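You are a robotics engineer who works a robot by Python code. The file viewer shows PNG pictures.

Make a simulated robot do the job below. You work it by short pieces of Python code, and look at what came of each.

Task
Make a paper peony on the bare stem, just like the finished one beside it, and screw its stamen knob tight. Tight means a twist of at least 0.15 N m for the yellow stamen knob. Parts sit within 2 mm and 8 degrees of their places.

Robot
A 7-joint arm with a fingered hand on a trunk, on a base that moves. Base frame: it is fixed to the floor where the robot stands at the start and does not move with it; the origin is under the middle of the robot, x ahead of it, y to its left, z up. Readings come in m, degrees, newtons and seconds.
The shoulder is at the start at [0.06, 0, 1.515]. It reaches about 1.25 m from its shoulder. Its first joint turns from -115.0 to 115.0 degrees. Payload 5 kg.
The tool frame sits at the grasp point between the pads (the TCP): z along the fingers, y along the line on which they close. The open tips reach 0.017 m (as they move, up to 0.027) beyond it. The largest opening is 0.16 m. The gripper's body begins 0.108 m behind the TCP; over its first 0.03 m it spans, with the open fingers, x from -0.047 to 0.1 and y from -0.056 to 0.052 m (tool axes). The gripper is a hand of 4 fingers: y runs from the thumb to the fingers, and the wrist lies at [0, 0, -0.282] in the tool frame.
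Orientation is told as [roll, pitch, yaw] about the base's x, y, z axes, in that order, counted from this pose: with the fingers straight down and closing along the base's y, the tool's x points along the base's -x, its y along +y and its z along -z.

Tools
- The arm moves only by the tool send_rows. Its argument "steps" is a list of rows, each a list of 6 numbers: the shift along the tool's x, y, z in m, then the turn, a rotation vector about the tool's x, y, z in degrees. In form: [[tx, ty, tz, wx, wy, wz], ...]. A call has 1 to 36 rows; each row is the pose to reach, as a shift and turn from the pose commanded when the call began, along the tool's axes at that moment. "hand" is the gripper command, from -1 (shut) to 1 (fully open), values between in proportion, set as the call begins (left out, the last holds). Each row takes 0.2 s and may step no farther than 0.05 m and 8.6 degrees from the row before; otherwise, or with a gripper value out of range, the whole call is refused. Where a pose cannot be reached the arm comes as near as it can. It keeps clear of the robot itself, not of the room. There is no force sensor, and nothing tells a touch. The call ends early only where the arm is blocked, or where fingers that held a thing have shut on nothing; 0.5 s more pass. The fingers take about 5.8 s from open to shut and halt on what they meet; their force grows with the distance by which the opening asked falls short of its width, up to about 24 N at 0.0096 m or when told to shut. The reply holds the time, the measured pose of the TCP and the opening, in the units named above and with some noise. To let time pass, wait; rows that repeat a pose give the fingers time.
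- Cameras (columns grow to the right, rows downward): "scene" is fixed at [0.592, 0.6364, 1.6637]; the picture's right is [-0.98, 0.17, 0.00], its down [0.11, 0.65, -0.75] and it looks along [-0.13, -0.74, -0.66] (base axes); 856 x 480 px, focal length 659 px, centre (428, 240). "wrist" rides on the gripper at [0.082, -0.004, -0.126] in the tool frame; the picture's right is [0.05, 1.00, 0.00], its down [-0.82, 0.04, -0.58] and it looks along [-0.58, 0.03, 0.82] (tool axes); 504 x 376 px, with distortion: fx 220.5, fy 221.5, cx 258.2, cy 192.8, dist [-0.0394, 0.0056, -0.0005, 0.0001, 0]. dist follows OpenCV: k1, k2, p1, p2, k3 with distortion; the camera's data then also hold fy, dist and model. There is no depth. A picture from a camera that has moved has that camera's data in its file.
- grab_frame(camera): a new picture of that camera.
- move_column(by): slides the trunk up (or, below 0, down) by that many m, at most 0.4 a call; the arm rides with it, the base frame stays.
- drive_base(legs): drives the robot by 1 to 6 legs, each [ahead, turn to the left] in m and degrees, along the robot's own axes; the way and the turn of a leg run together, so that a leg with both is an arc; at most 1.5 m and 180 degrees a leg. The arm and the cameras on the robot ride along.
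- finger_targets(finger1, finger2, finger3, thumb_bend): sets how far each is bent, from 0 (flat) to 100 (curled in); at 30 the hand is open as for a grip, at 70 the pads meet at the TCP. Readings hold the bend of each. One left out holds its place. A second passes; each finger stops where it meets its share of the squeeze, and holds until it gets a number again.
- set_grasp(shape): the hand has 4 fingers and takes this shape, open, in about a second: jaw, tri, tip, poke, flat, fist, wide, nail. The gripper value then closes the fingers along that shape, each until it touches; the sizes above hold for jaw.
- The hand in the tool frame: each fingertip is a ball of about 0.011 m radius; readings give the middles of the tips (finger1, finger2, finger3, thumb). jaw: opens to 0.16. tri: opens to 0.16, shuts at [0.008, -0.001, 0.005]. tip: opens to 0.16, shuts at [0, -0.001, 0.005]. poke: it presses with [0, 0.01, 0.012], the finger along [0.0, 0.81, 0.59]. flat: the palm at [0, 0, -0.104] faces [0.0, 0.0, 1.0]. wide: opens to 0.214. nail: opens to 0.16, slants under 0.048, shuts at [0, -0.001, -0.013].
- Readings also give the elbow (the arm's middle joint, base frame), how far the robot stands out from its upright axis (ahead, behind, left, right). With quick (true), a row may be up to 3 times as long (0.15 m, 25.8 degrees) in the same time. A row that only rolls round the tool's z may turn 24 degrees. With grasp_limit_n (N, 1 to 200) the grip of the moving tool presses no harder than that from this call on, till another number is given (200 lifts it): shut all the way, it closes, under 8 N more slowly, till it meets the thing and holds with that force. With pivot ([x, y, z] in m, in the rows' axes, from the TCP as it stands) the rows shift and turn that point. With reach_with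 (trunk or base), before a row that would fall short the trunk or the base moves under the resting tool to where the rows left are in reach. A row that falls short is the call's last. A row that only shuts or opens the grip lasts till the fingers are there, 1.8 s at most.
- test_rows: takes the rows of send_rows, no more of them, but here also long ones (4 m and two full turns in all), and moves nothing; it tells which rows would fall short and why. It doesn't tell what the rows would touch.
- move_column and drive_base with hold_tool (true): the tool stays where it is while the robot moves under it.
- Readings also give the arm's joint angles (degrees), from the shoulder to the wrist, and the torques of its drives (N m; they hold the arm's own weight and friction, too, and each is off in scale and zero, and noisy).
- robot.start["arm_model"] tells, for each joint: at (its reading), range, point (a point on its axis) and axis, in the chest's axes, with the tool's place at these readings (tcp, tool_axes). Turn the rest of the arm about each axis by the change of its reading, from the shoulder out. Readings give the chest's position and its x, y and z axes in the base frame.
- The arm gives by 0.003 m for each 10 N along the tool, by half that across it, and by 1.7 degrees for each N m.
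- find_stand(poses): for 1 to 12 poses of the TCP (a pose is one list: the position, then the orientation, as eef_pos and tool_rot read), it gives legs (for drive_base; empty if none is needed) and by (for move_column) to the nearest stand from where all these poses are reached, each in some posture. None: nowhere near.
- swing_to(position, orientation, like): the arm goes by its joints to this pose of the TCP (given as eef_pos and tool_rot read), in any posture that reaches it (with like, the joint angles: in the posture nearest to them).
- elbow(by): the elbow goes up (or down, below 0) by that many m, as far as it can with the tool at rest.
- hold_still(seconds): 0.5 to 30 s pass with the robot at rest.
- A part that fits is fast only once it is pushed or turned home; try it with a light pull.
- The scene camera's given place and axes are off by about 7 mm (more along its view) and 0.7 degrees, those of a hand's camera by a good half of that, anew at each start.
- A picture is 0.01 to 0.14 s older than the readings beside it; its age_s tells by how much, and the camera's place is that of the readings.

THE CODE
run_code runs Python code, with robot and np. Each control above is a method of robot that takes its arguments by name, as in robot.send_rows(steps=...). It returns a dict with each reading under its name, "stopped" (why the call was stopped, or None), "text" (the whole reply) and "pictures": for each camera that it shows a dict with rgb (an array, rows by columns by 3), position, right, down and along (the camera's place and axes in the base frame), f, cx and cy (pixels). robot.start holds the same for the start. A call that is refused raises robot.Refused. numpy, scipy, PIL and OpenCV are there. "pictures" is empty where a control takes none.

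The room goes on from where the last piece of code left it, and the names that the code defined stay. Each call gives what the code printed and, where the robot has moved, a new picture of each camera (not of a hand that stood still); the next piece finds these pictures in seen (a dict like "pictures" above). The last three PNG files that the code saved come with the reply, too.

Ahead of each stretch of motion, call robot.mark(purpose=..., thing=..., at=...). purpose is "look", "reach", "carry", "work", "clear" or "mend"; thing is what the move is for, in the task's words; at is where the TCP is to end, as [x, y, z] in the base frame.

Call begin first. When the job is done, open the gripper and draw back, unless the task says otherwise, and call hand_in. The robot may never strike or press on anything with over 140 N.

Request:
begin()

```text
The code runs in /workdir/runs/start0.
t: 0.0
eef_pos: [0.3967, 0.4384, 1.1434]
tool_rot: [0.1, -0.1, 0.1]
opening: 0.1598
shape: jaw
bend: [30.0, 30.0, 30.0, 30.0]
fingertips: [[0.0302, 0.0898, 0.0072], [0.0004, 0.0901, 0.0068], [-0.0297, 0.0902, 0.0066], [0.0001, -0.0917, 0.004]]
joint angles: [-63.3, 43.7, -13.0, 119.4, 27.6, 19.7, -62.3]
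joint torques: [-1.12, -39.88, -0.62, -6.68, 0.21, 0.14, 0.57]
elbow: [0.2346, 0.3275, 1.8463]
trunk travel left (down, up): [-0.87, 0.12]
robot x, y, heading: [0.0009, -0.003, -0.0]
stands out: [0.463, 0.31, 0.541, 0.35]
chest position: [0.0008, -0.0, 1.5153]
chest axes: [[1.0, 0.0, 0.0], [0.0, 1.0, -0.0003], [0.0, 0.0003, 1.0]]
at 0 s; pictures: scene, wrist
```

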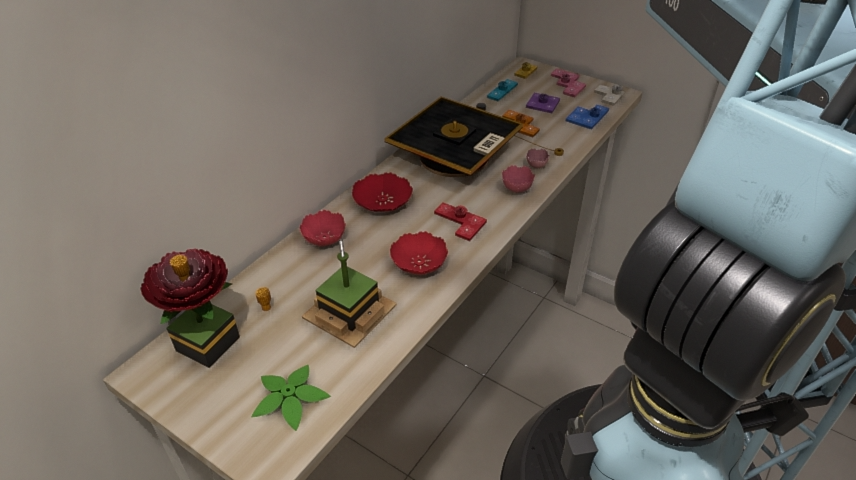

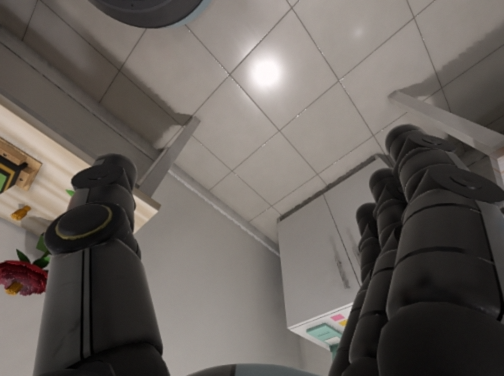

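```python
import numpy as np, cv2, json
from PIL import Image
s=robot.start
print(s.keys())
print(s['text'])
for k,v in s['pictures'].items():
    print(k,{a:(b if a!='rgb' else b.shape) for a,b in v.items()})
print(s['arm_model'])
im=s['pictures']['scene']['rgb']
def crop(im,box,sc,name):
    x0,y0,x1,y1=box
    c=cv2.resize(im[y0:y1,x0:x1],None,fx=sc,fy=sc,interpolation=cv2.INTER_CUBIC)
    Image.fromarray(c).save(name)
crop(im,(120,220,420,440),4,'a.png')
crop(im,(280,130,580,350),4,'b.png')
```

```text
dict_keys(['stopped', 'text', 't', 'eef_pos', 'tool_rot', 'opening', 'shape', 'bend', 'fingertips', 'joint angles', 'joint torques', 'elbow', 'trunk travel left (down, up)', 'robot x, y, heading', 'stands out', 'chest position', 'chest axes', 'pictures', 'arm_model'])
t: 0.0
eef_pos: [0.3967, 0.4384, 1.1434]
tool_rot: [0.1, -0.1, 0.1]
opening: 0.1598
shape: jaw
bend: [30.0, 30.0, 30.0, 30.0]
fingertips: [[0.0302, 0.0898, 0.0072], [0.0004, 0.0901, 0.0068], [-0.0297, 0.0902, 0.0066], [0.0001, -0.0917, 0.004]]
joint angles: [-63.3, 43.7, -13.0, 119.4, 27.6, 19.7, -62.3]
joint torques: [-1.12, -39.88, -0.62, -6.68, 0.21, 0.14, 0.57]
elbow: [0.2346, 0.3275, 1.8463]
trunk travel left (down, up): [-0.87, 0.12]
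robot x, y, heading: [0.0009, -0.003, -0.0]
stands out: [0.463, 0.31, 0.541, 0.35]
chest position: [0.0008, -0.0, 1.5153]
chest axes: [[1.0, 0.0, 0.0], [0.0, 1.0, -0.0003], [0.0, 0.0003, 1.0]]
scene {'position': array([0.592 , 0.6364, 1.6637]), 'right': array([-0.985 ,  0.1723,  0.    ]), 'down': array([ 0.1135,  0.6489, -0.7524]), 'along': array([-0.1296, -0.7411, -0.6587]), 'f': 659.4, 'cx': 428.0, 'cy': 240.0, 'age_s': 0.073, 'rgb': (480, 856, 3)}
wrist {'position': array([0.3143, 0.4328, 1.2713]), 'right': array([-5.190e-02,  9.987e-01, -2.000e-04]), 'down': array([0.8155, 0.0426, 0.5772]), 'along': array([ 0.5765,  0.0298, -0.8166]), 'f': 220.5, 'cx': 258.2, 'cy': 192.8, 'fy': 221.5, 'dist': array([-0.0394,  0.0056, -0.0005,  0.0001,  0.    ]), 'model': 'radial', 'age_s': 0.025, 'rgb': (376, 504, 3)}
{'at': [-63.34, 43.66, -13.03, 119.44, 27.56, 19.72, -62.32], 'range': [[-112.0, 112.0], [-18.0, 155.0], [-147.0, 147.0], [2.0, 147.0], [-164.0, 164.0], [-115.0, 115.0], [-172.0, 172.0]], 'point': [[0.0599, -0.0004, -0.0999], [0.0599, -0.0005, 0.0001], [0.1063, 0.0919, 0.1085], [0.2369, 0.3302, 0.3323], [0.3036, 0.3879, 0.2064], [0.3972, 0.4372, -0.0885], [0.3972, 0.4373, -0.1585]], 'axis': [[0.0, 0.0003, -1.0], [-0.8937, 0.4487, 0.0001], [0.3097, 0.6167, 0.7237], [-0.7975, 0.583, -0.1555], [0.2987, 0.1575, -0.9413], [-0.4644, 0.8856, 0.0008], [-0.0002, 0.0008, -1.0]], 'slides': [False, False, False, False, False, False, False], 'tcp': [0.3971, 0.4375, -0.3702], 'tool_axes': [[-1.0, 0.0001, 0.0002], [0.0001, 1.0, 0.0008], [-0.0002, 0.0008, -1.0]]}
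at 0 s; pictures: a.png, b.png
```

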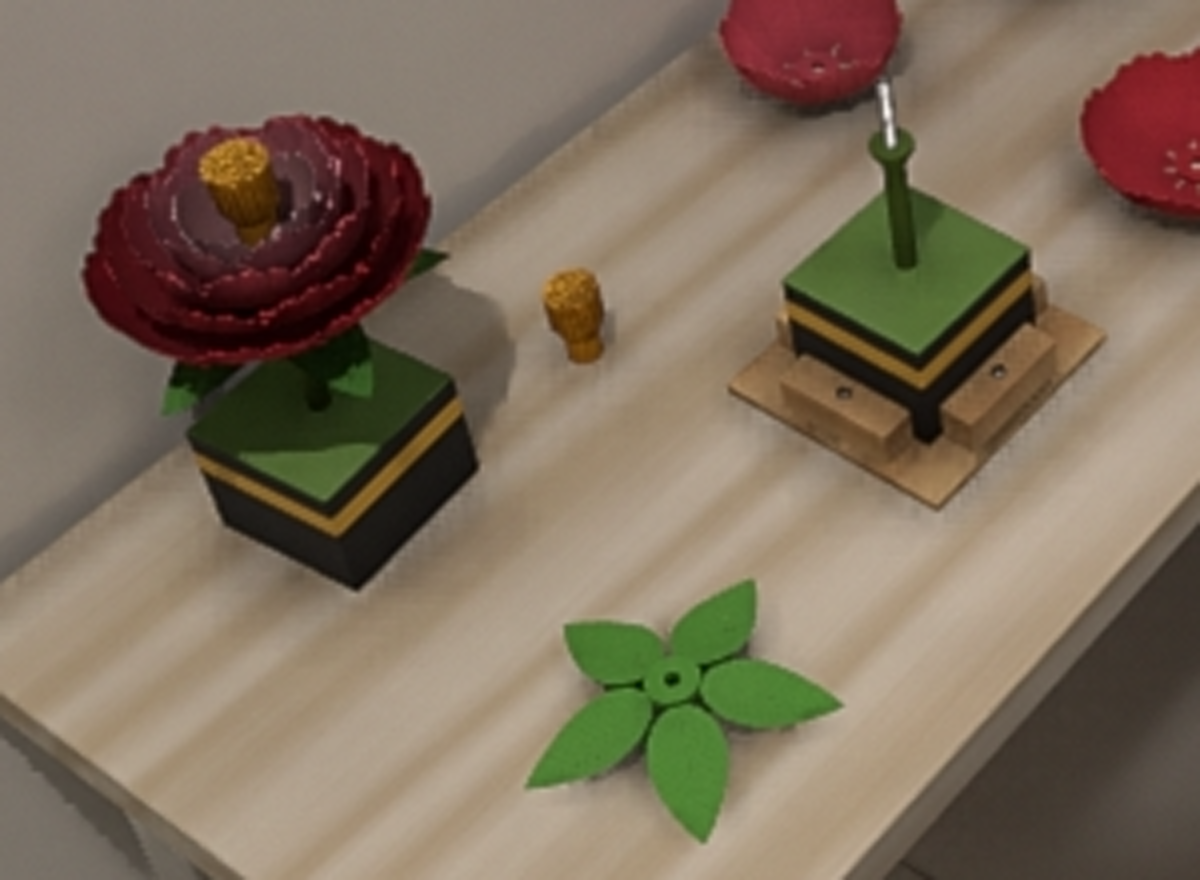

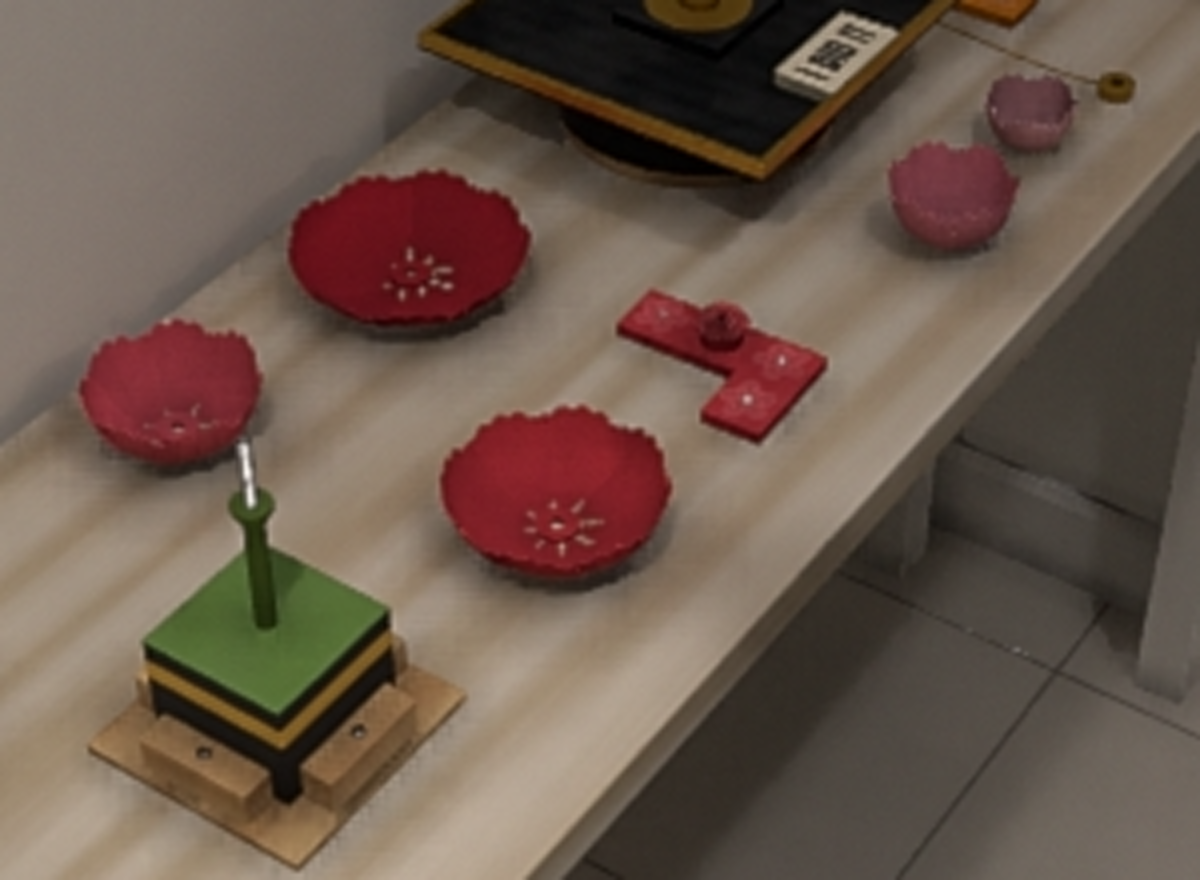

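```python
def avg(cam,n=12):
    fr=[robot.grab_frame(camera=cam)['pictures'][cam] for i in range(n)]
    p=dict(fr[-1]); p['rgbf']=np.mean([f['rgb'].astype(np.float32) for f in fr],0)
    p['rgb']=np.clip(p['rgbf']+.5,0,255).astype(np.uint8)
    for k in ['position','right','down','along']:
        p[k]=np.mean([f[k] for f in fr],0)
    return p
S0=avg('scene',16); W0=avg('wrist',8)
r=robot.grab_frame(camera='scene'); print(r['text'])
def crop(im,box,sc,name,gam=1.0):
    x0,y0,x1,y1=box
    c=cv2.resize(im[y0:y1,x0:x1].astype(np.float32),None,fx=sc,fy=sc,interpolation=cv2.INTER_CUBIC)
    c=255*(np.clip(c,0,255)/255)**gam
    Image.fromarray(c.astype(np.uint8)).save(name)
crop(S0['rgbf'],(130,235,250,345),9,'a.png',0.6)
crop(S0['rgbf'],(370,40,660,220),4,'b.png',0.8)
crop(W0['rgbf'],(0,100,200,320),5,'c.png',0.8)
```

```text
taken
at 0 s; pictures: a.png, b.png, c.png
```

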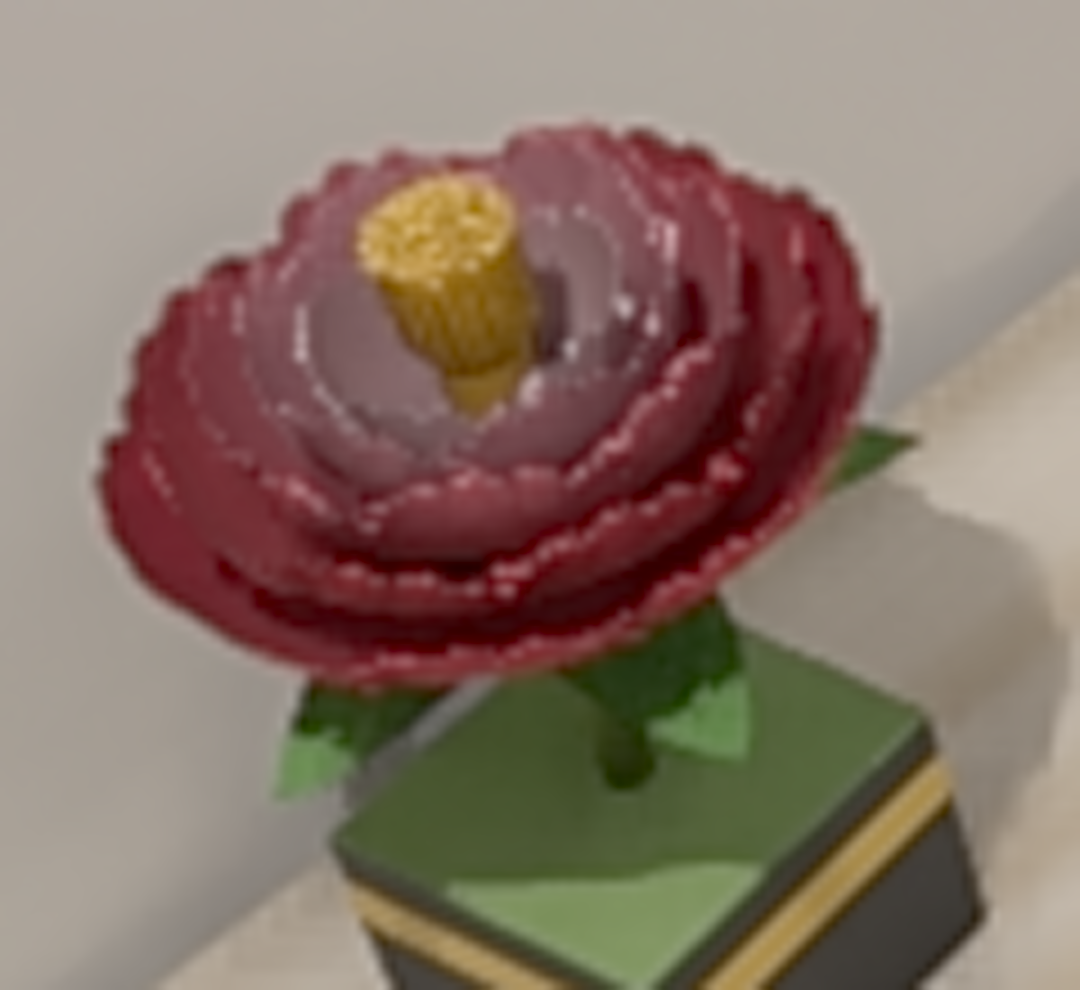

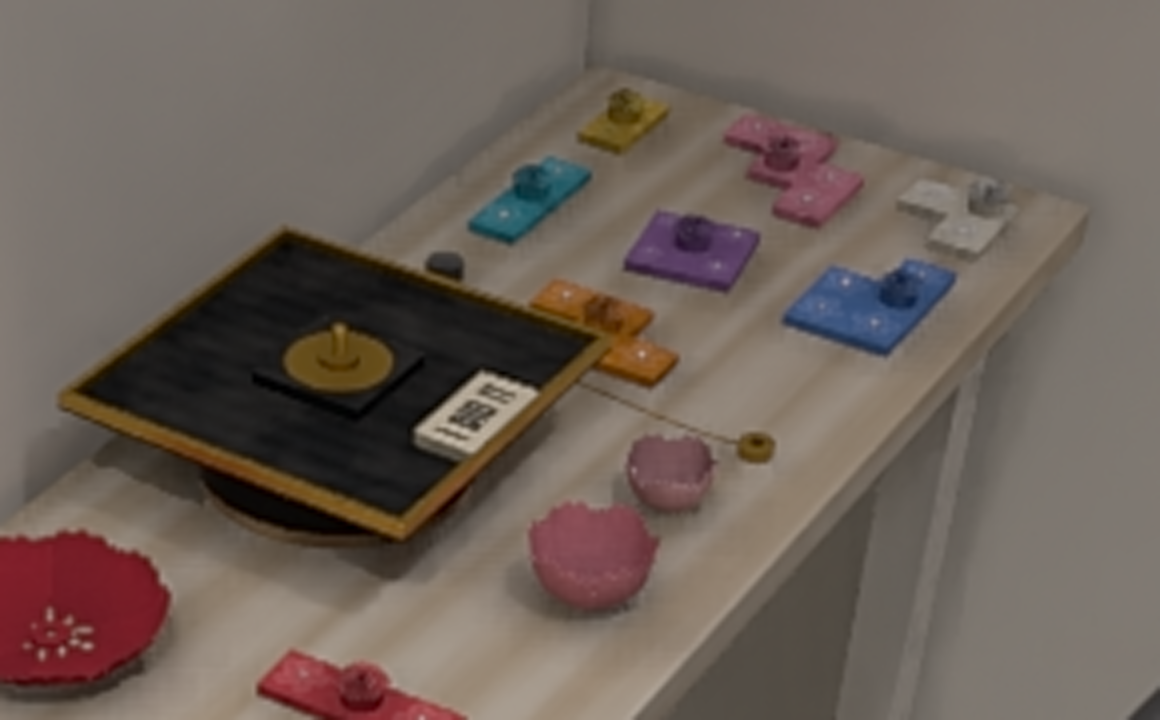

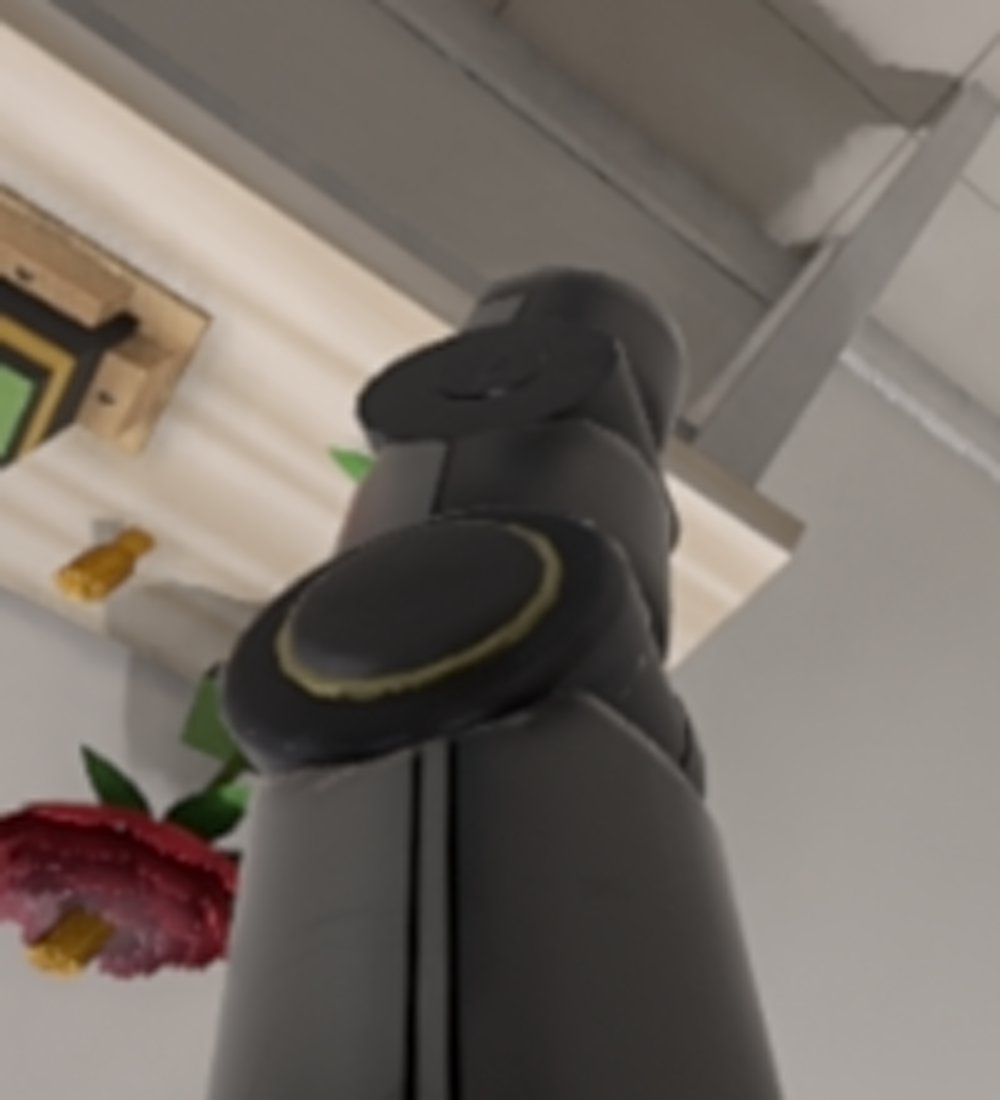

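```python
from scipy.spatial.transform import Rotation as Rot
from scipy.optimize import least_squares
def camR(p): 
    M=np.array([p['right'],p['down'],p['along']]).T
    U,_,Vt=np.linalg.svd(M); return U@Vt
def ray(p,uv):
    u,v=uv
    if 'dist' in p:
        K=np.array([[p['f'],0,p['cx']],[0,p['fy'],p['cy']],[0,0,1]])
        x,y=cv2.undistortPoints(np.array([[[u,v]]],float),K,np.array(p['dist']))[0,0]
    else:
        x,y=(u-p['cx'])/p['f'],(v-p['cy'])/p['f']
    d=camR(p)@np.array([x,y,1]); return np.array(p['position']),d/np.linalg.norm(d)
def proj(p,X):
    X=np.atleast_2d(X); c=(X-p['position'])@camR(p)
    x,y=c[:,0]/c[:,2],c[:,1]/c[:,2]
    if 'dist' in p:
        k1,k2,p1,p2,k3=p['dist']; r2=x*x+y*y; g=1+k1*r2+k2*r2*r2+k3*r2**3
        x,y=x*g+2*p1*x*y+p2*(r2+2*x*x), y*g+p1*(r2+2*y*y)+2*p2*x*y
    return np.stack([x*p['f']+p['cx'],y*p.get('fy',p['f'])+p['cy']],1)
def tri(obs):
    A=np.zeros((3,3));b=np.zeros(3);L=[]
    for p,uv in obs:
        o,d=ray(p,uv);M=np.eye(3)-np.outer(d,d);A+=M;b+=M@o;L.append((o,M))
    X=np.linalg.solve(A,b); return X,[np.linalg.norm(M@(X-o)) for o,M in L]
def onz(p,uv,z):
    o,d=ray(p,uv); return o+d*(z-o[2])/d[2]
np.set_printoptions(precision=4,suppress=True,linewidth=150)
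print(tri([(S0,(354.25,347)),(W0,(42,164))]))
print(tri([(S0,(263,292)),(W0,(15.6,217))]))
print(tri([(S0,(178.5,260)),(W0,(11,291.4))]))
```

```text
(array([ 0.5905, -0.0926,  0.7963]), [np.float64(0.0009574029156669946), np.float64(0.0009574029156669175)])
(array([ 0.7364, -0.2093,  0.8372]), [np.float64(0.0014782534118276342), np.float64(0.0014782534118274158)])
(array([ 0.8345, -0.1406,  0.9926]), [np.float64(0.0016936653658219739), np.float64(0.0016936653658219366)])
at 0 s; pictures: none, as the robot has not moved
```

```python
ZT=0.792
pts={'calyx':((288,390),0.01),'knobbase':((266.3,308),0),'stembase':((346.3,286),0.055),'cupA':((383,198.5),0.003),'cupB':((419.5,261.5),0.003),'cupC':((324.5,236),0.003),'cupD':((517,187),0.003),'cupE':((537,164),0.003),
'tc1':((104,381),0),'tc2':((642,92),0),'tc3':((520,56),0),'edge':((300,472),0),'redL':((460,216),0.005),'tray':((454,130),0.06)}
for k,(uv,h) in pts.items(): print(k,onz(S0,uv,ZT+h))
def topview(p,z,xr,yr,res,name=None,gam=1):
    xs=np.arange(xr[1],xr[0],-res); ys=np.arange(yr[1],yr[0],-res)
    Y,X=np.meshgrid(ys,xs); P=np.stack([X.ravel(),Y.ravel(),np.full(X.size,z)],1)
    uv=proj(p,P).reshape(X.shape+(2,)).astype(np.float32)-0.5
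    im=cv2.remap(p.get('rgbf',p['rgb']).astype(np.float32),uv[...,0],uv[...,1],cv2.INTER_CUBIC)
    im=(255*(np.clip(im,0,255)/255)**gam).astype(np.uint8)
    if name: Image.fromarray(im).save(name)
    return im
topview(S0,ZT,(-0.3,1.1),(-1.2,0.3),0.00125,'a.png')
crop(S0['rgbf'],(295,225,405,355),8,'b.png',0.8)
crop(S0['rgbf'],(240,355,340,440),10,'c.png',0.8)
```

```text
calyx [ 0.7014 -0.0179  0.802 ]
knobbase [ 0.7384 -0.2118  0.792 ]
stembase [ 0.5924 -0.1872  0.847 ]
cupA [ 0.4932 -0.4914  0.795 ]
cupB [ 0.448  -0.2818  0.795 ]
cupC [ 0.6243 -0.3889  0.795 ]
cupD [ 0.1975 -0.4817  0.795 ]
cupE [ 0.128  -0.5595  0.795 ]
tc1 [ 0.9947 -0.0943  0.792 ]
tc2 [-0.2529 -0.8421  0.792 ]
tc3 [ 0.0118 -1.1081  0.792 ]
edge [0.6878 0.1207 0.792 ]
redL [ 0.3428 -0.4019  0.797 ]
tray [ 0.3067 -0.6462  0.852 ]
at 0 s; pictures: a.png, b.png, c.png
```

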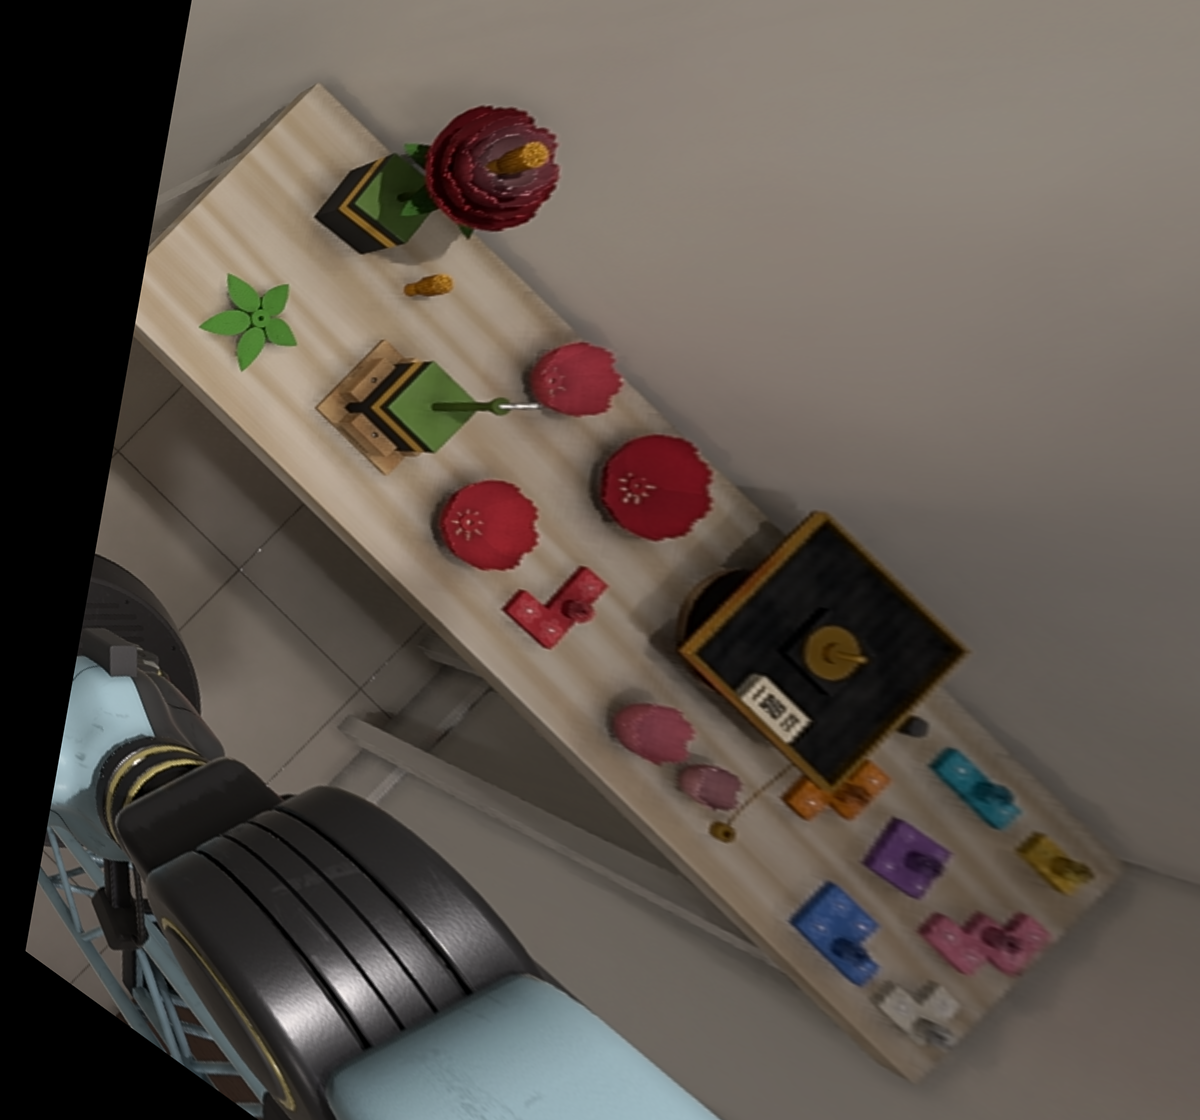

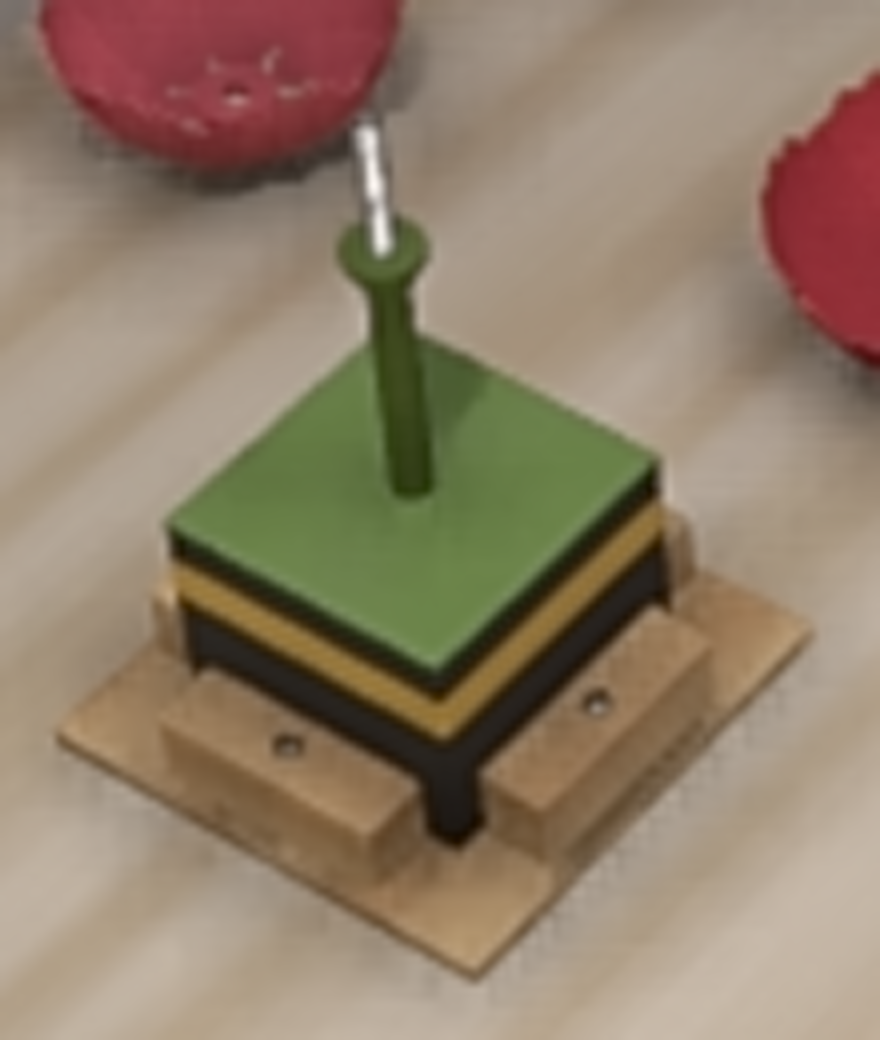

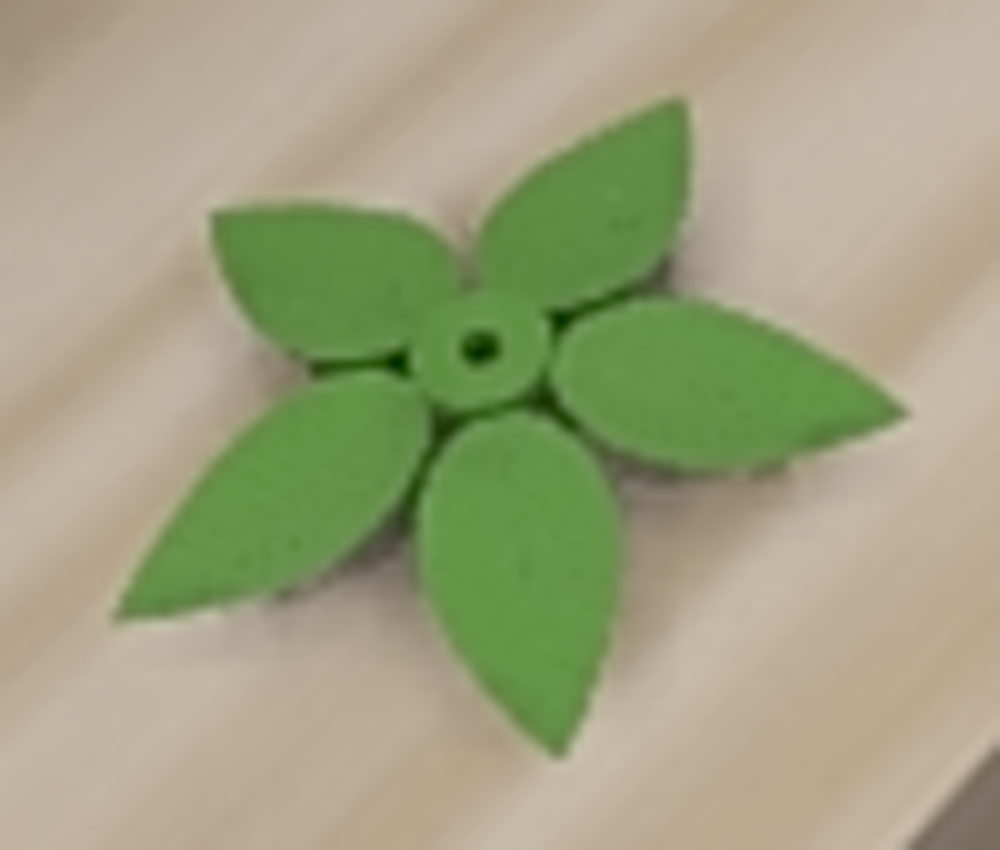

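```python
crop(W0['rgbf'],(100,80,340,280),5,'a.png',0.8)
nW=np.array([0.718,-0.696,0])
# calyx tips
tips=[(210,213),(685,95),(912,413),(562,762),(112,622)]
P=np.array([onz(S0,(240+u/10,355+v/10),ZT) for u,v in tips]); c=P.mean(0)
print(P,c,np.linalg.norm(P-c,axis=1),np.degrees(np.arctan2(*(P-c)[:,1::-1].T)))
def heightat(p,uv,xy):
    o,d=ray(p,uv); t=np.dot(np.array(xy[:2])-o[:2],d[:2])/np.dot(d[:2],d[:2]); return o+t*d
print('hub',heightat(S0,(288,389.8),c))
f=lambda u,v:(295+u/8,225+v/8)
pl=np.array([onz(S0,f(*q),ZT+0.003) for q in [(55,735),(475,975),(815,628)]]); cj=(pl[0]+pl[2])/2; print(pl,cj)
for n,q in {'stemfoot':(412,485),'collar':(384,250),'pintop':(365,122)}.items(): print(n,heightat(S0,f(*q),cj))
fr=[robot.grab_frame(camera='wrist') for i in range(10)]
print(fr[0].keys())
print(np.std([x['pictures']['wrist']['position'] for x in fr],0),np.std([x['pictures']['wrist']['along'] for x in fr],0))
print([x['pictures']['wrist']['position'] for x in fr[:3]])
```

```text
[[ 0.7454 -0.0601  0.792 ]
 [ 0.6685 -0.071   0.792 ]
 [ 0.6356 -0.0016  0.792 ]
 [ 0.6916  0.0525  0.792 ]
 [ 0.7591  0.0158  0.792 ]] [ 0.7    -0.0129  0.792 ] [0.0655 0.0661 0.0654 0.0659 0.0656] [ -46.1609 -118.4653  170.024    97.3779   25.9065]
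hub [ 0.7005 -0.0128  0.8091]
[[ 0.6758 -0.1764  0.795 ]
 [ 0.5906 -0.0927  0.795 ]
 [ 0.5062 -0.1795  0.795 ]] [ 0.591 -0.178  0.795]
stemfoot [ 0.592 -0.178  0.857]
collar [ 0.5922 -0.178   0.9257]
pintop [ 0.593 -0.178  0.961]
dict_keys(['stopped', 'text', 'taken', 'pictures'])
[0. 0. 0.] [0. 0. 0.]
[array([0.3143, 0.4328, 1.2713]), array([0.3143, 0.4328, 1.2713]), array([0.3143, 0.4328, 1.2713])]
at 0 s; pictures: a.png
```

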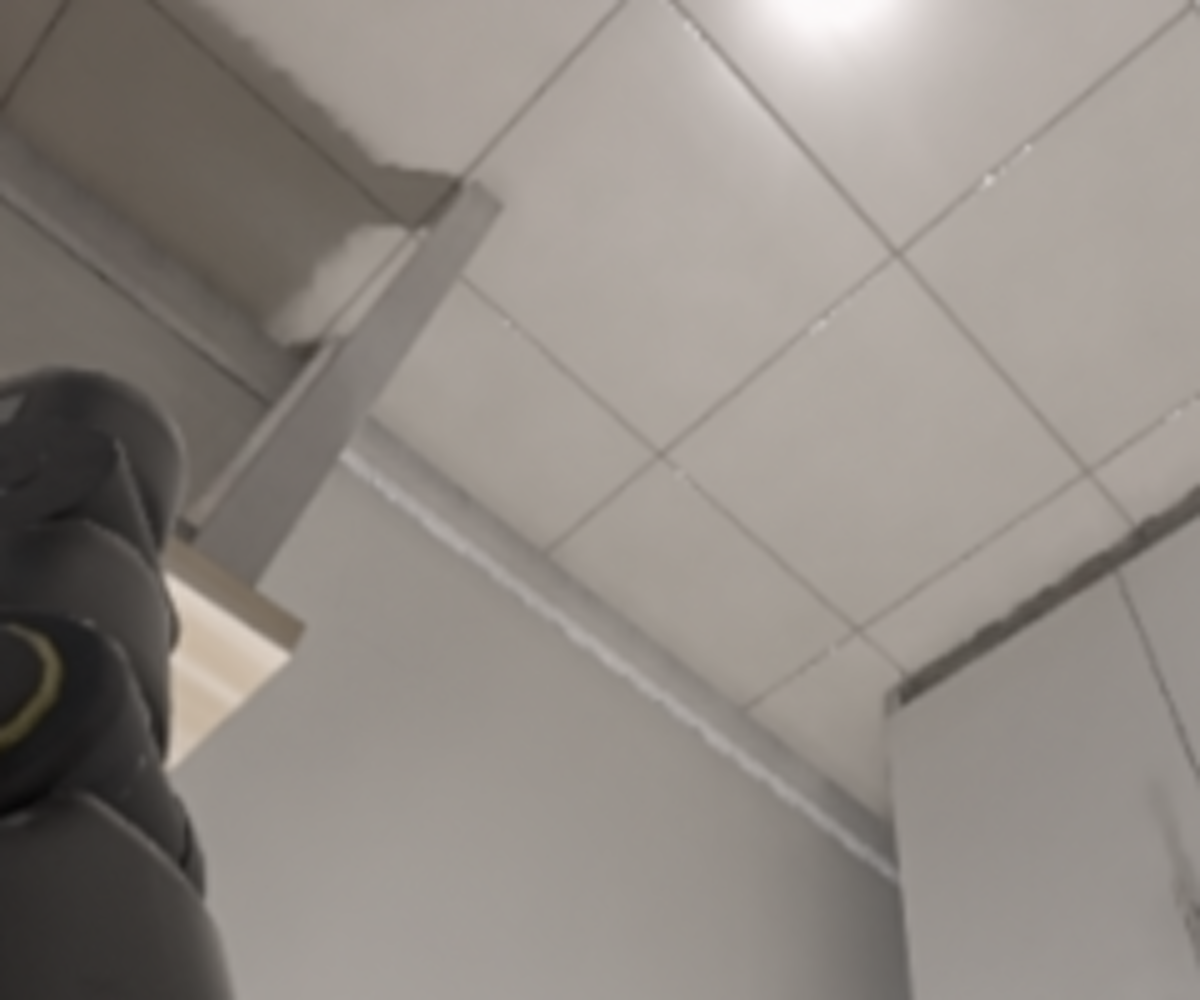

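```python
for q in [(380,420),(548,553),(748,710),(885,822)]:
    X=onz(W0,(100+q[0]/5,80+q[1]/5),0); print(X,X@nW)
print(np.std(fr[0]['pictures']['wrist']['rgb'].astype(float)-fr[1]['pictures']['wrist']['rgb']))
crop(S0['rgbf'],(345,165,455,285),9,'a.png',0.7)
crop(S0['rgbf'],(490,140,570,200),12,'b.png',0.7)
crop(S0['rgbf'],(245,200,355,320),9,'c.png',0.7)
f=lambda u,v:(120+u/4,220+v/4)
for q in [(222,520),(357,589),(479,467)]: print(onz(S0,f(*q),ZT))
for q in [(189,435),(325,503),(453,378)]: print(onz(S0,f(*q),0.854))
```

```text
[ 1.0117 -0.0665  0.    ] 0.7727120092410306
[1.2108 0.1372 0.    ] 0.7738176342471732
[1.4923 0.4267 0.    ] 0.7745325116438847
[1.7362 0.6661 0.    ] 0.7829797294939903
2.426564392598608
[ 0.8882 -0.1404  0.792 ]
[ 0.8295 -0.0934  0.792 ]
[ 0.7827 -0.1514  0.792 ]
[ 0.8852 -0.1327  0.854 ]
[ 0.8282 -0.087   0.854 ]
[ 0.7816 -0.146   0.854 ]
at 0 s; pictures: a.png, b.png, c.png
```

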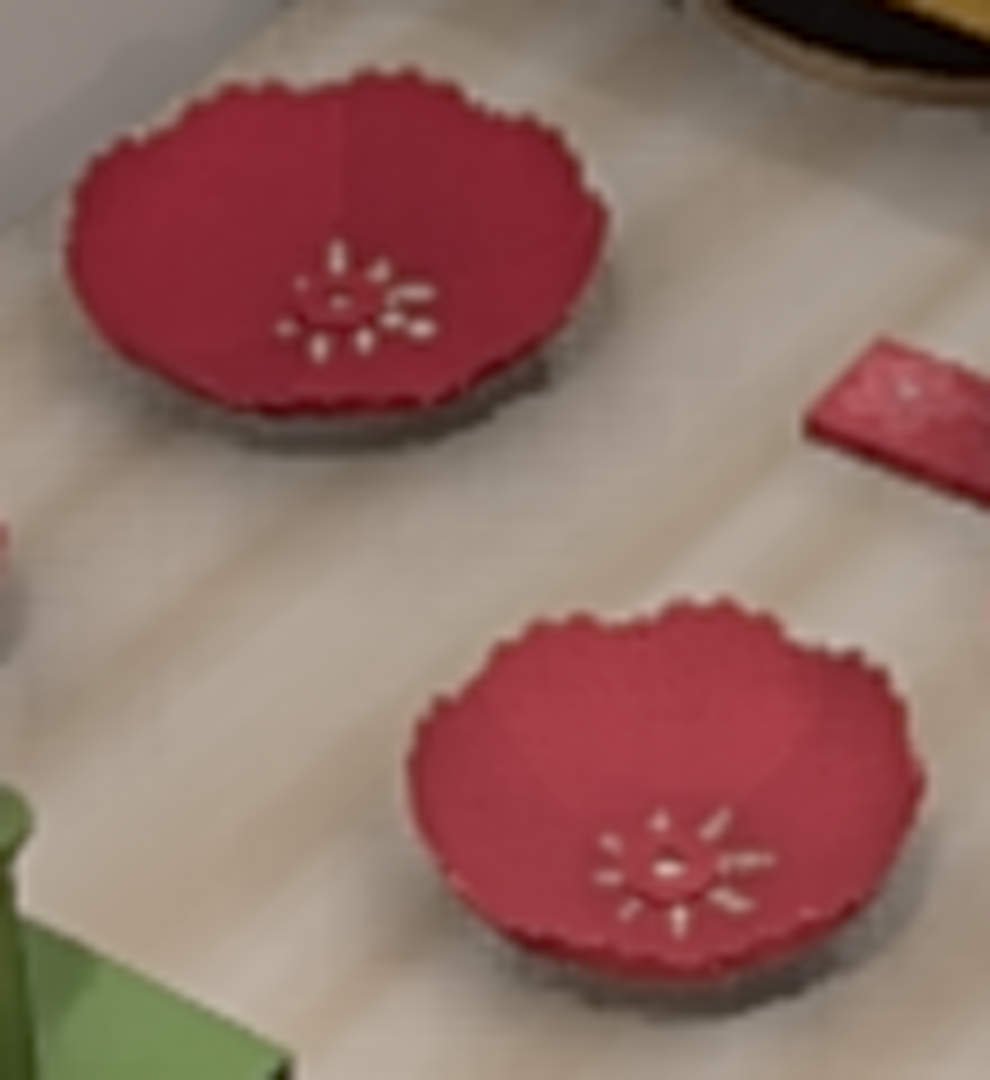

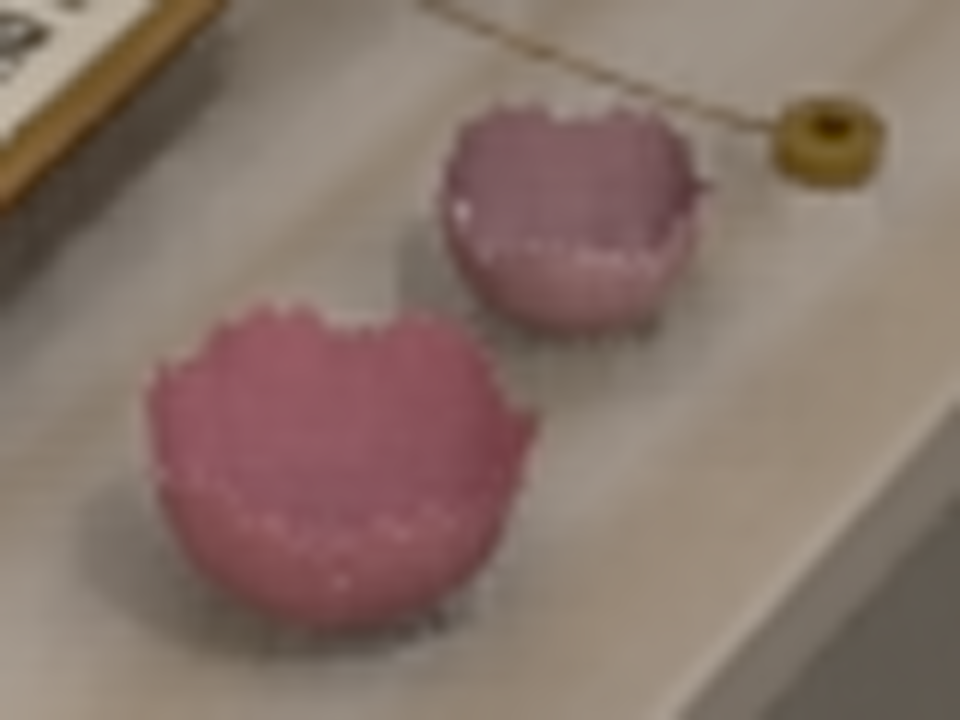

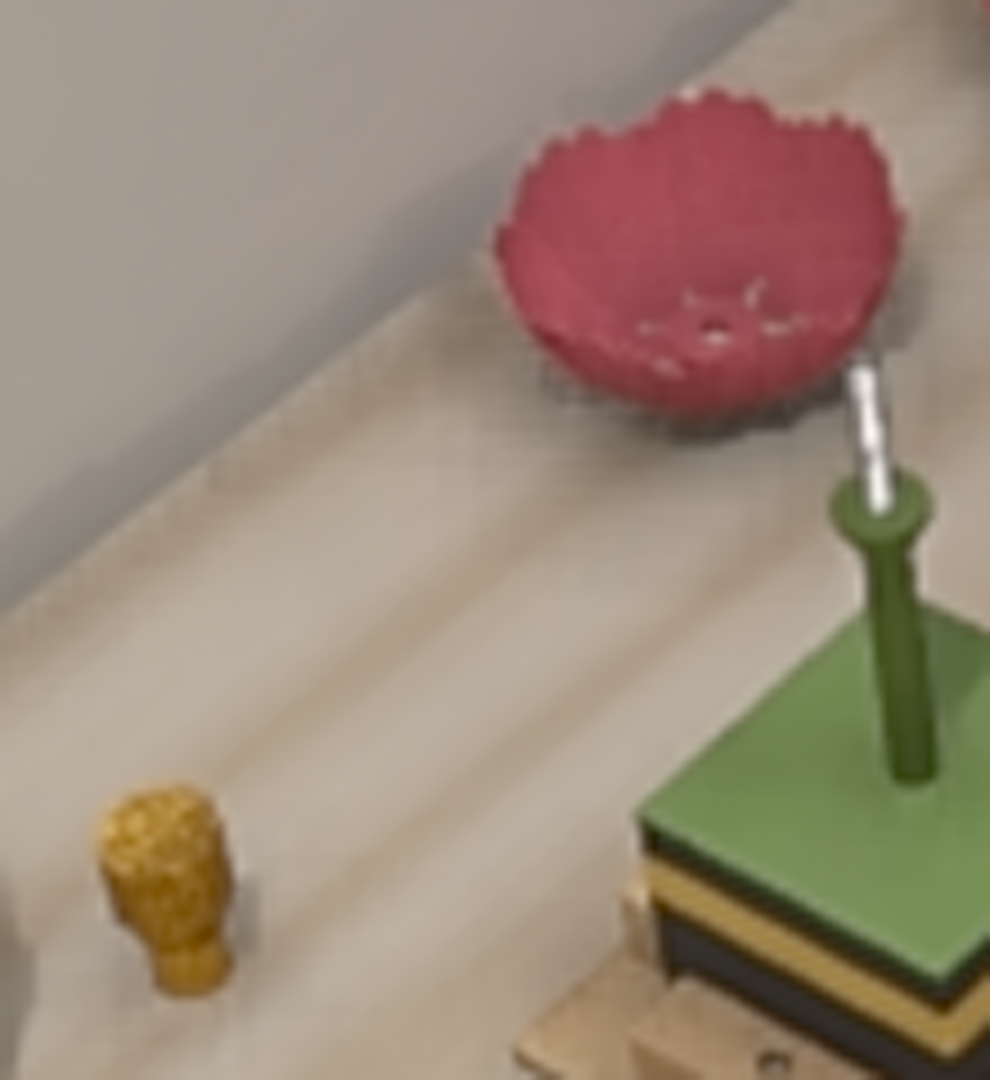

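```python
from scipy.spatial.transform import Slerp
R0=np.diag([-1.,1,-1])
def Rrpy(rpy): return Rot.from_euler('xyz',rpy,degrees=True).as_matrix()@R0
def rpyR(R): return Rot.from_matrix(R@R0).as_euler('xyz',degrees=True)
def Ryaw(y): return Rrpy([0,0,y])
CMD={'p':np.array([0.3967,0.4384,1.1434]),'R':Ryaw(0)}
LOG=[]
def rounded(pts,rad):
    pts=[np.array(p,float) for p in pts]; out=[pts[0]]
    for a,b,c in zip(pts,pts[1:],pts[2:]):
        la,lc=np.linalg.norm(a-b),np.linalg.norm(c-b)
        p0=b+(a-b)*min(rad/la,.5);p2=b+(c-b)*min(rad/lc,.5)
        for t in np.linspace(0,1,12): out.append((1-t)**2*p0+2*t*(1-t)*b+t*t*p2)
    out.append(pts[-1]); return np.array(out)
def plan(wps,R=None,step=0.04,rad=0.05,turn=(0,1),n=None,rv=None,maxrot=7.5):
    P=rounded([CMD['p']]+list(wps),rad); s=np.r_[0,np.cumsum(np.linalg.norm(np.diff(P,axis=0),axis=1))]; L=s[-1]
    if rv is None: rv=np.zeros(3) if R is None else Rot.from_matrix(CMD['R'].T@R).as_rotvec(degrees=True)
    for N in ([n] if n else range(1,37)):
        t=np.arange(1,N+1)/N; u=0.25*t+0.75*(3*t*t-2*t**3)
        pos=np.stack([np.interp(u*L,s,P[:,i]) for i in range(3)],1)
        w=np.clip((u-turn[0])/(turn[1]-turn[0]),0,1)
        rows=np.c_[(pos-CMD['p'])@CMD['R'],w[:,None]*rv]
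        d=np.diff(np.r_[np.zeros((1,6)),rows],axis=0)
        if np.linalg.norm(d[:,:3],axis=1).max()<=step and np.linalg.norm(d[:,3:],axis=1).max()<=maxrot: break
    return rows
def show(r):
    print('t',r['t'],'stopped',r['stopped'],'pos',r['eef_pos'],'rot',r['tool_rot'],'open',r['opening'])
    print(' cmd',CMD['p'],rpyR(CMD['R']),'err mm',(np.array(r['eef_pos'])-CMD['p'])*1000)
    print(' bend',r['bend'],'tips',r['fingertips']); print(' q',r['joint angles'],'tau',r['joint torques'],'chest',r['chest position'])
def rec(r,quiet=False):
    LOG.append({'cp':CMD['p'].copy(),'cR':CMD['R'].copy(),'r':r})
    if not quiet: show(r)
    return r
def send(rows,quiet=False,**kw):
    rows=np.array(rows,float)
    r=robot.send_rows(steps=rows.tolist(),**kw)
    CMD['p']=CMD['p']+CMD['R']@rows[-1,:3]; CMD['R']=CMD['R']@Rot.from_rotvec(rows[-1,3:],degrees=True).as_matrix()
    if r['stopped']: print(r['text'])
    return rec(r,quiet)
def hv(w): return float(np.clip(w/0.08-1,-1,1))
FL=np.array([0.8345,-0.1425,0])
look=FL-0.03*nW+[0,0,1.04]
for nm,p in {'look':look,'calyx':[0.70,-0.013,0.82],'stem':[0.592,-0.178,0.99],'A':[0.493,-0.49,0.83],'E':[0.128,-0.56,0.84]}.items():
    print(nm,robot.test_rows(steps=plan([p],Ryaw(-44),step=0.05).tolist())['text'])
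```

```text
look every row is in reach
fingertips at the last pose, as now bent (base frame): [[0.854, -0.037, 1.034], [0.876, -0.057, 1.034], [0.898, -0.078, 1.034], [0.749, -0.188, 1.037]]
calyx every row is in reach
fingertips at the last pose, as now bent (base frame): [[0.741, 0.072, 0.814], [0.763, 0.051, 0.814], [0.784, 0.03, 0.814], [0.636, -0.08, 0.817]]
stem every row is in reach
fingertips at the last pose, as now bent (base frame): [[0.633, -0.093, 0.984], [0.655, -0.114, 0.984], [0.676, -0.135, 0.984], [0.528, -0.245, 0.987]]
A every row is in reach
fingertips at the last pose, as now bent (base frame): [[0.534, -0.405, 0.824], [0.556, -0.426, 0.824], [0.577, -0.447, 0.824], [0.429, -0.557, 0.827]]
E would fall short: row 10, 11, 12, 13, 14, 15, 16, 17, 18, 19, 20, 21, 22, 23, 24, 25, 26, 27, 28, 29, 30 (row 10: joint 4 at its end (1 is at the shoulder); short by 0.01 m and 0.0 degrees; another posture of the arm reaches the last pose; with reach_with the robot looks for a place from which the rows are in reach)
fingertips at the last pose, as now bent (base frame): [[0.169, -0.475, 0.834], [0.191, -0.496, 0.834], [0.212, -0.517, 0.834], [0.064, -0.627, 0.837]]
at 0 s; pictures: scene, wrist
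```

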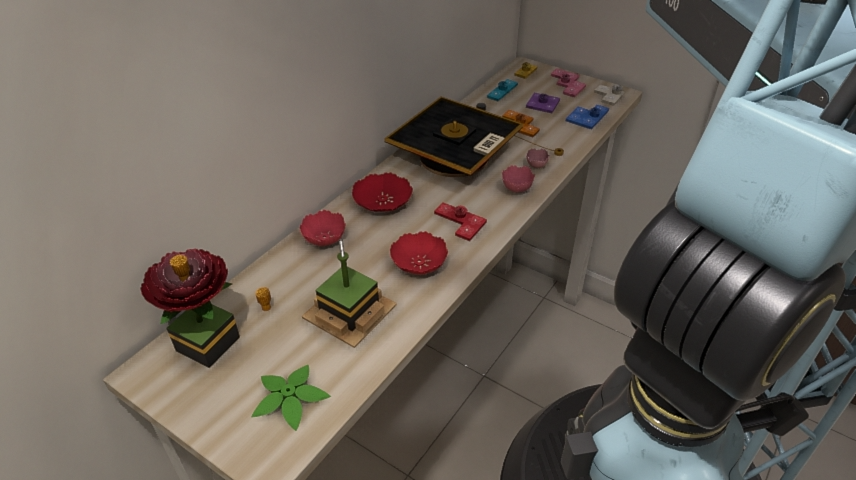

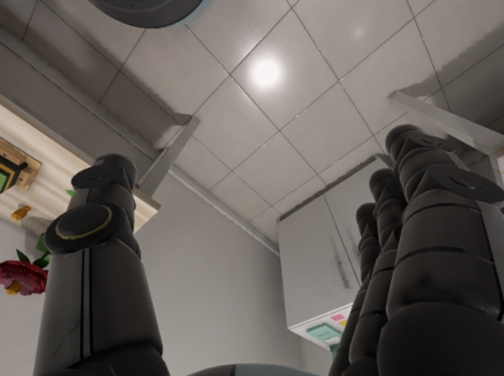

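```python
robot.mark(purpose='look',thing='finished peony',at=look.tolist())
r=send(plan([look],Ryaw(-44),step=0.048))
V={}
def snap(name,n=8):
    w=avg('wrist',n); s=avg('scene',n); r=LOG[-1]['r']
    V[name]={'w':w,'s':s,'cp':CMD['p'].copy(),'cR':CMD['R'].copy(),'r':r}
    return w,s
w,s=snap('look')
print(r['text'])
crop(w['rgbf'],(150,60,370,280),5,'a.png',0.7)
```

```text
t 4.7 stopped None pos [0.8142, -0.1209, 1.0419] rot [-0.1, 0.2, -43.9] open 0.1598
 cmd [ 0.813  -0.1216  1.04  ] [  0.   0. -44.] err mm [1.24 0.72 1.9 ]
 bend [30.0, 30.0, 30.0, 30.0] tips [[0.0299, 0.0902, 0.0064], [0.0004, 0.0899, 0.0059], [-0.0293, 0.0899, 0.0064], [0.0001, -0.0917, 0.004]]
 q [-2.6, 67.4, -18.6, 80.6, 29.3, 37.1, -75.2] tau [-1.13, -52.55, -3.15, -9.59, 0.09, 0.27, 0.44] chest [0.0008, -0.0003, 1.5158]
t: 4.7
eef_pos: [0.8142, -0.1209, 1.0419]
tool_rot: [-0.1, 0.2, -43.9]
opening: 0.1598
shape: jaw
bend: [30.0, 30.0, 30.0, 30.0]
fingertips: [[0.0299, 0.0902, 0.0064], [0.0004, 0.0899, 0.0059], [-0.0293, 0.0899, 0.0064], [0.0001, -0.0917, 0.004]]
joint angles: [-2.6, 67.4, -18.6, 80.6, 29.3, 37.1, -75.2]
joint torques: [-1.13, -52.55, -3.15, -9.59, 0.09, 0.27, 0.44]
elbow: [0.5379, 0.0085, 1.6706]
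joints allow a turn about the tool's z of: [270.0, -150.0]
trunk travel left (down, up): [-0.87, 0.12]
robot x, y, heading: [0.0009, -0.003, -0.0]
stands out: [0.914, 0.31, 0.35, 0.35]
chest position: [0.0008, -0.0003, 1.5158]
chest axes: [[1.0, 0.0, -0.0001], [0.0, 1.0, -0.0002], [0.0001, 0.0002, 1.0]]
at 5 s; pictures: scene, wrist, a.png
```

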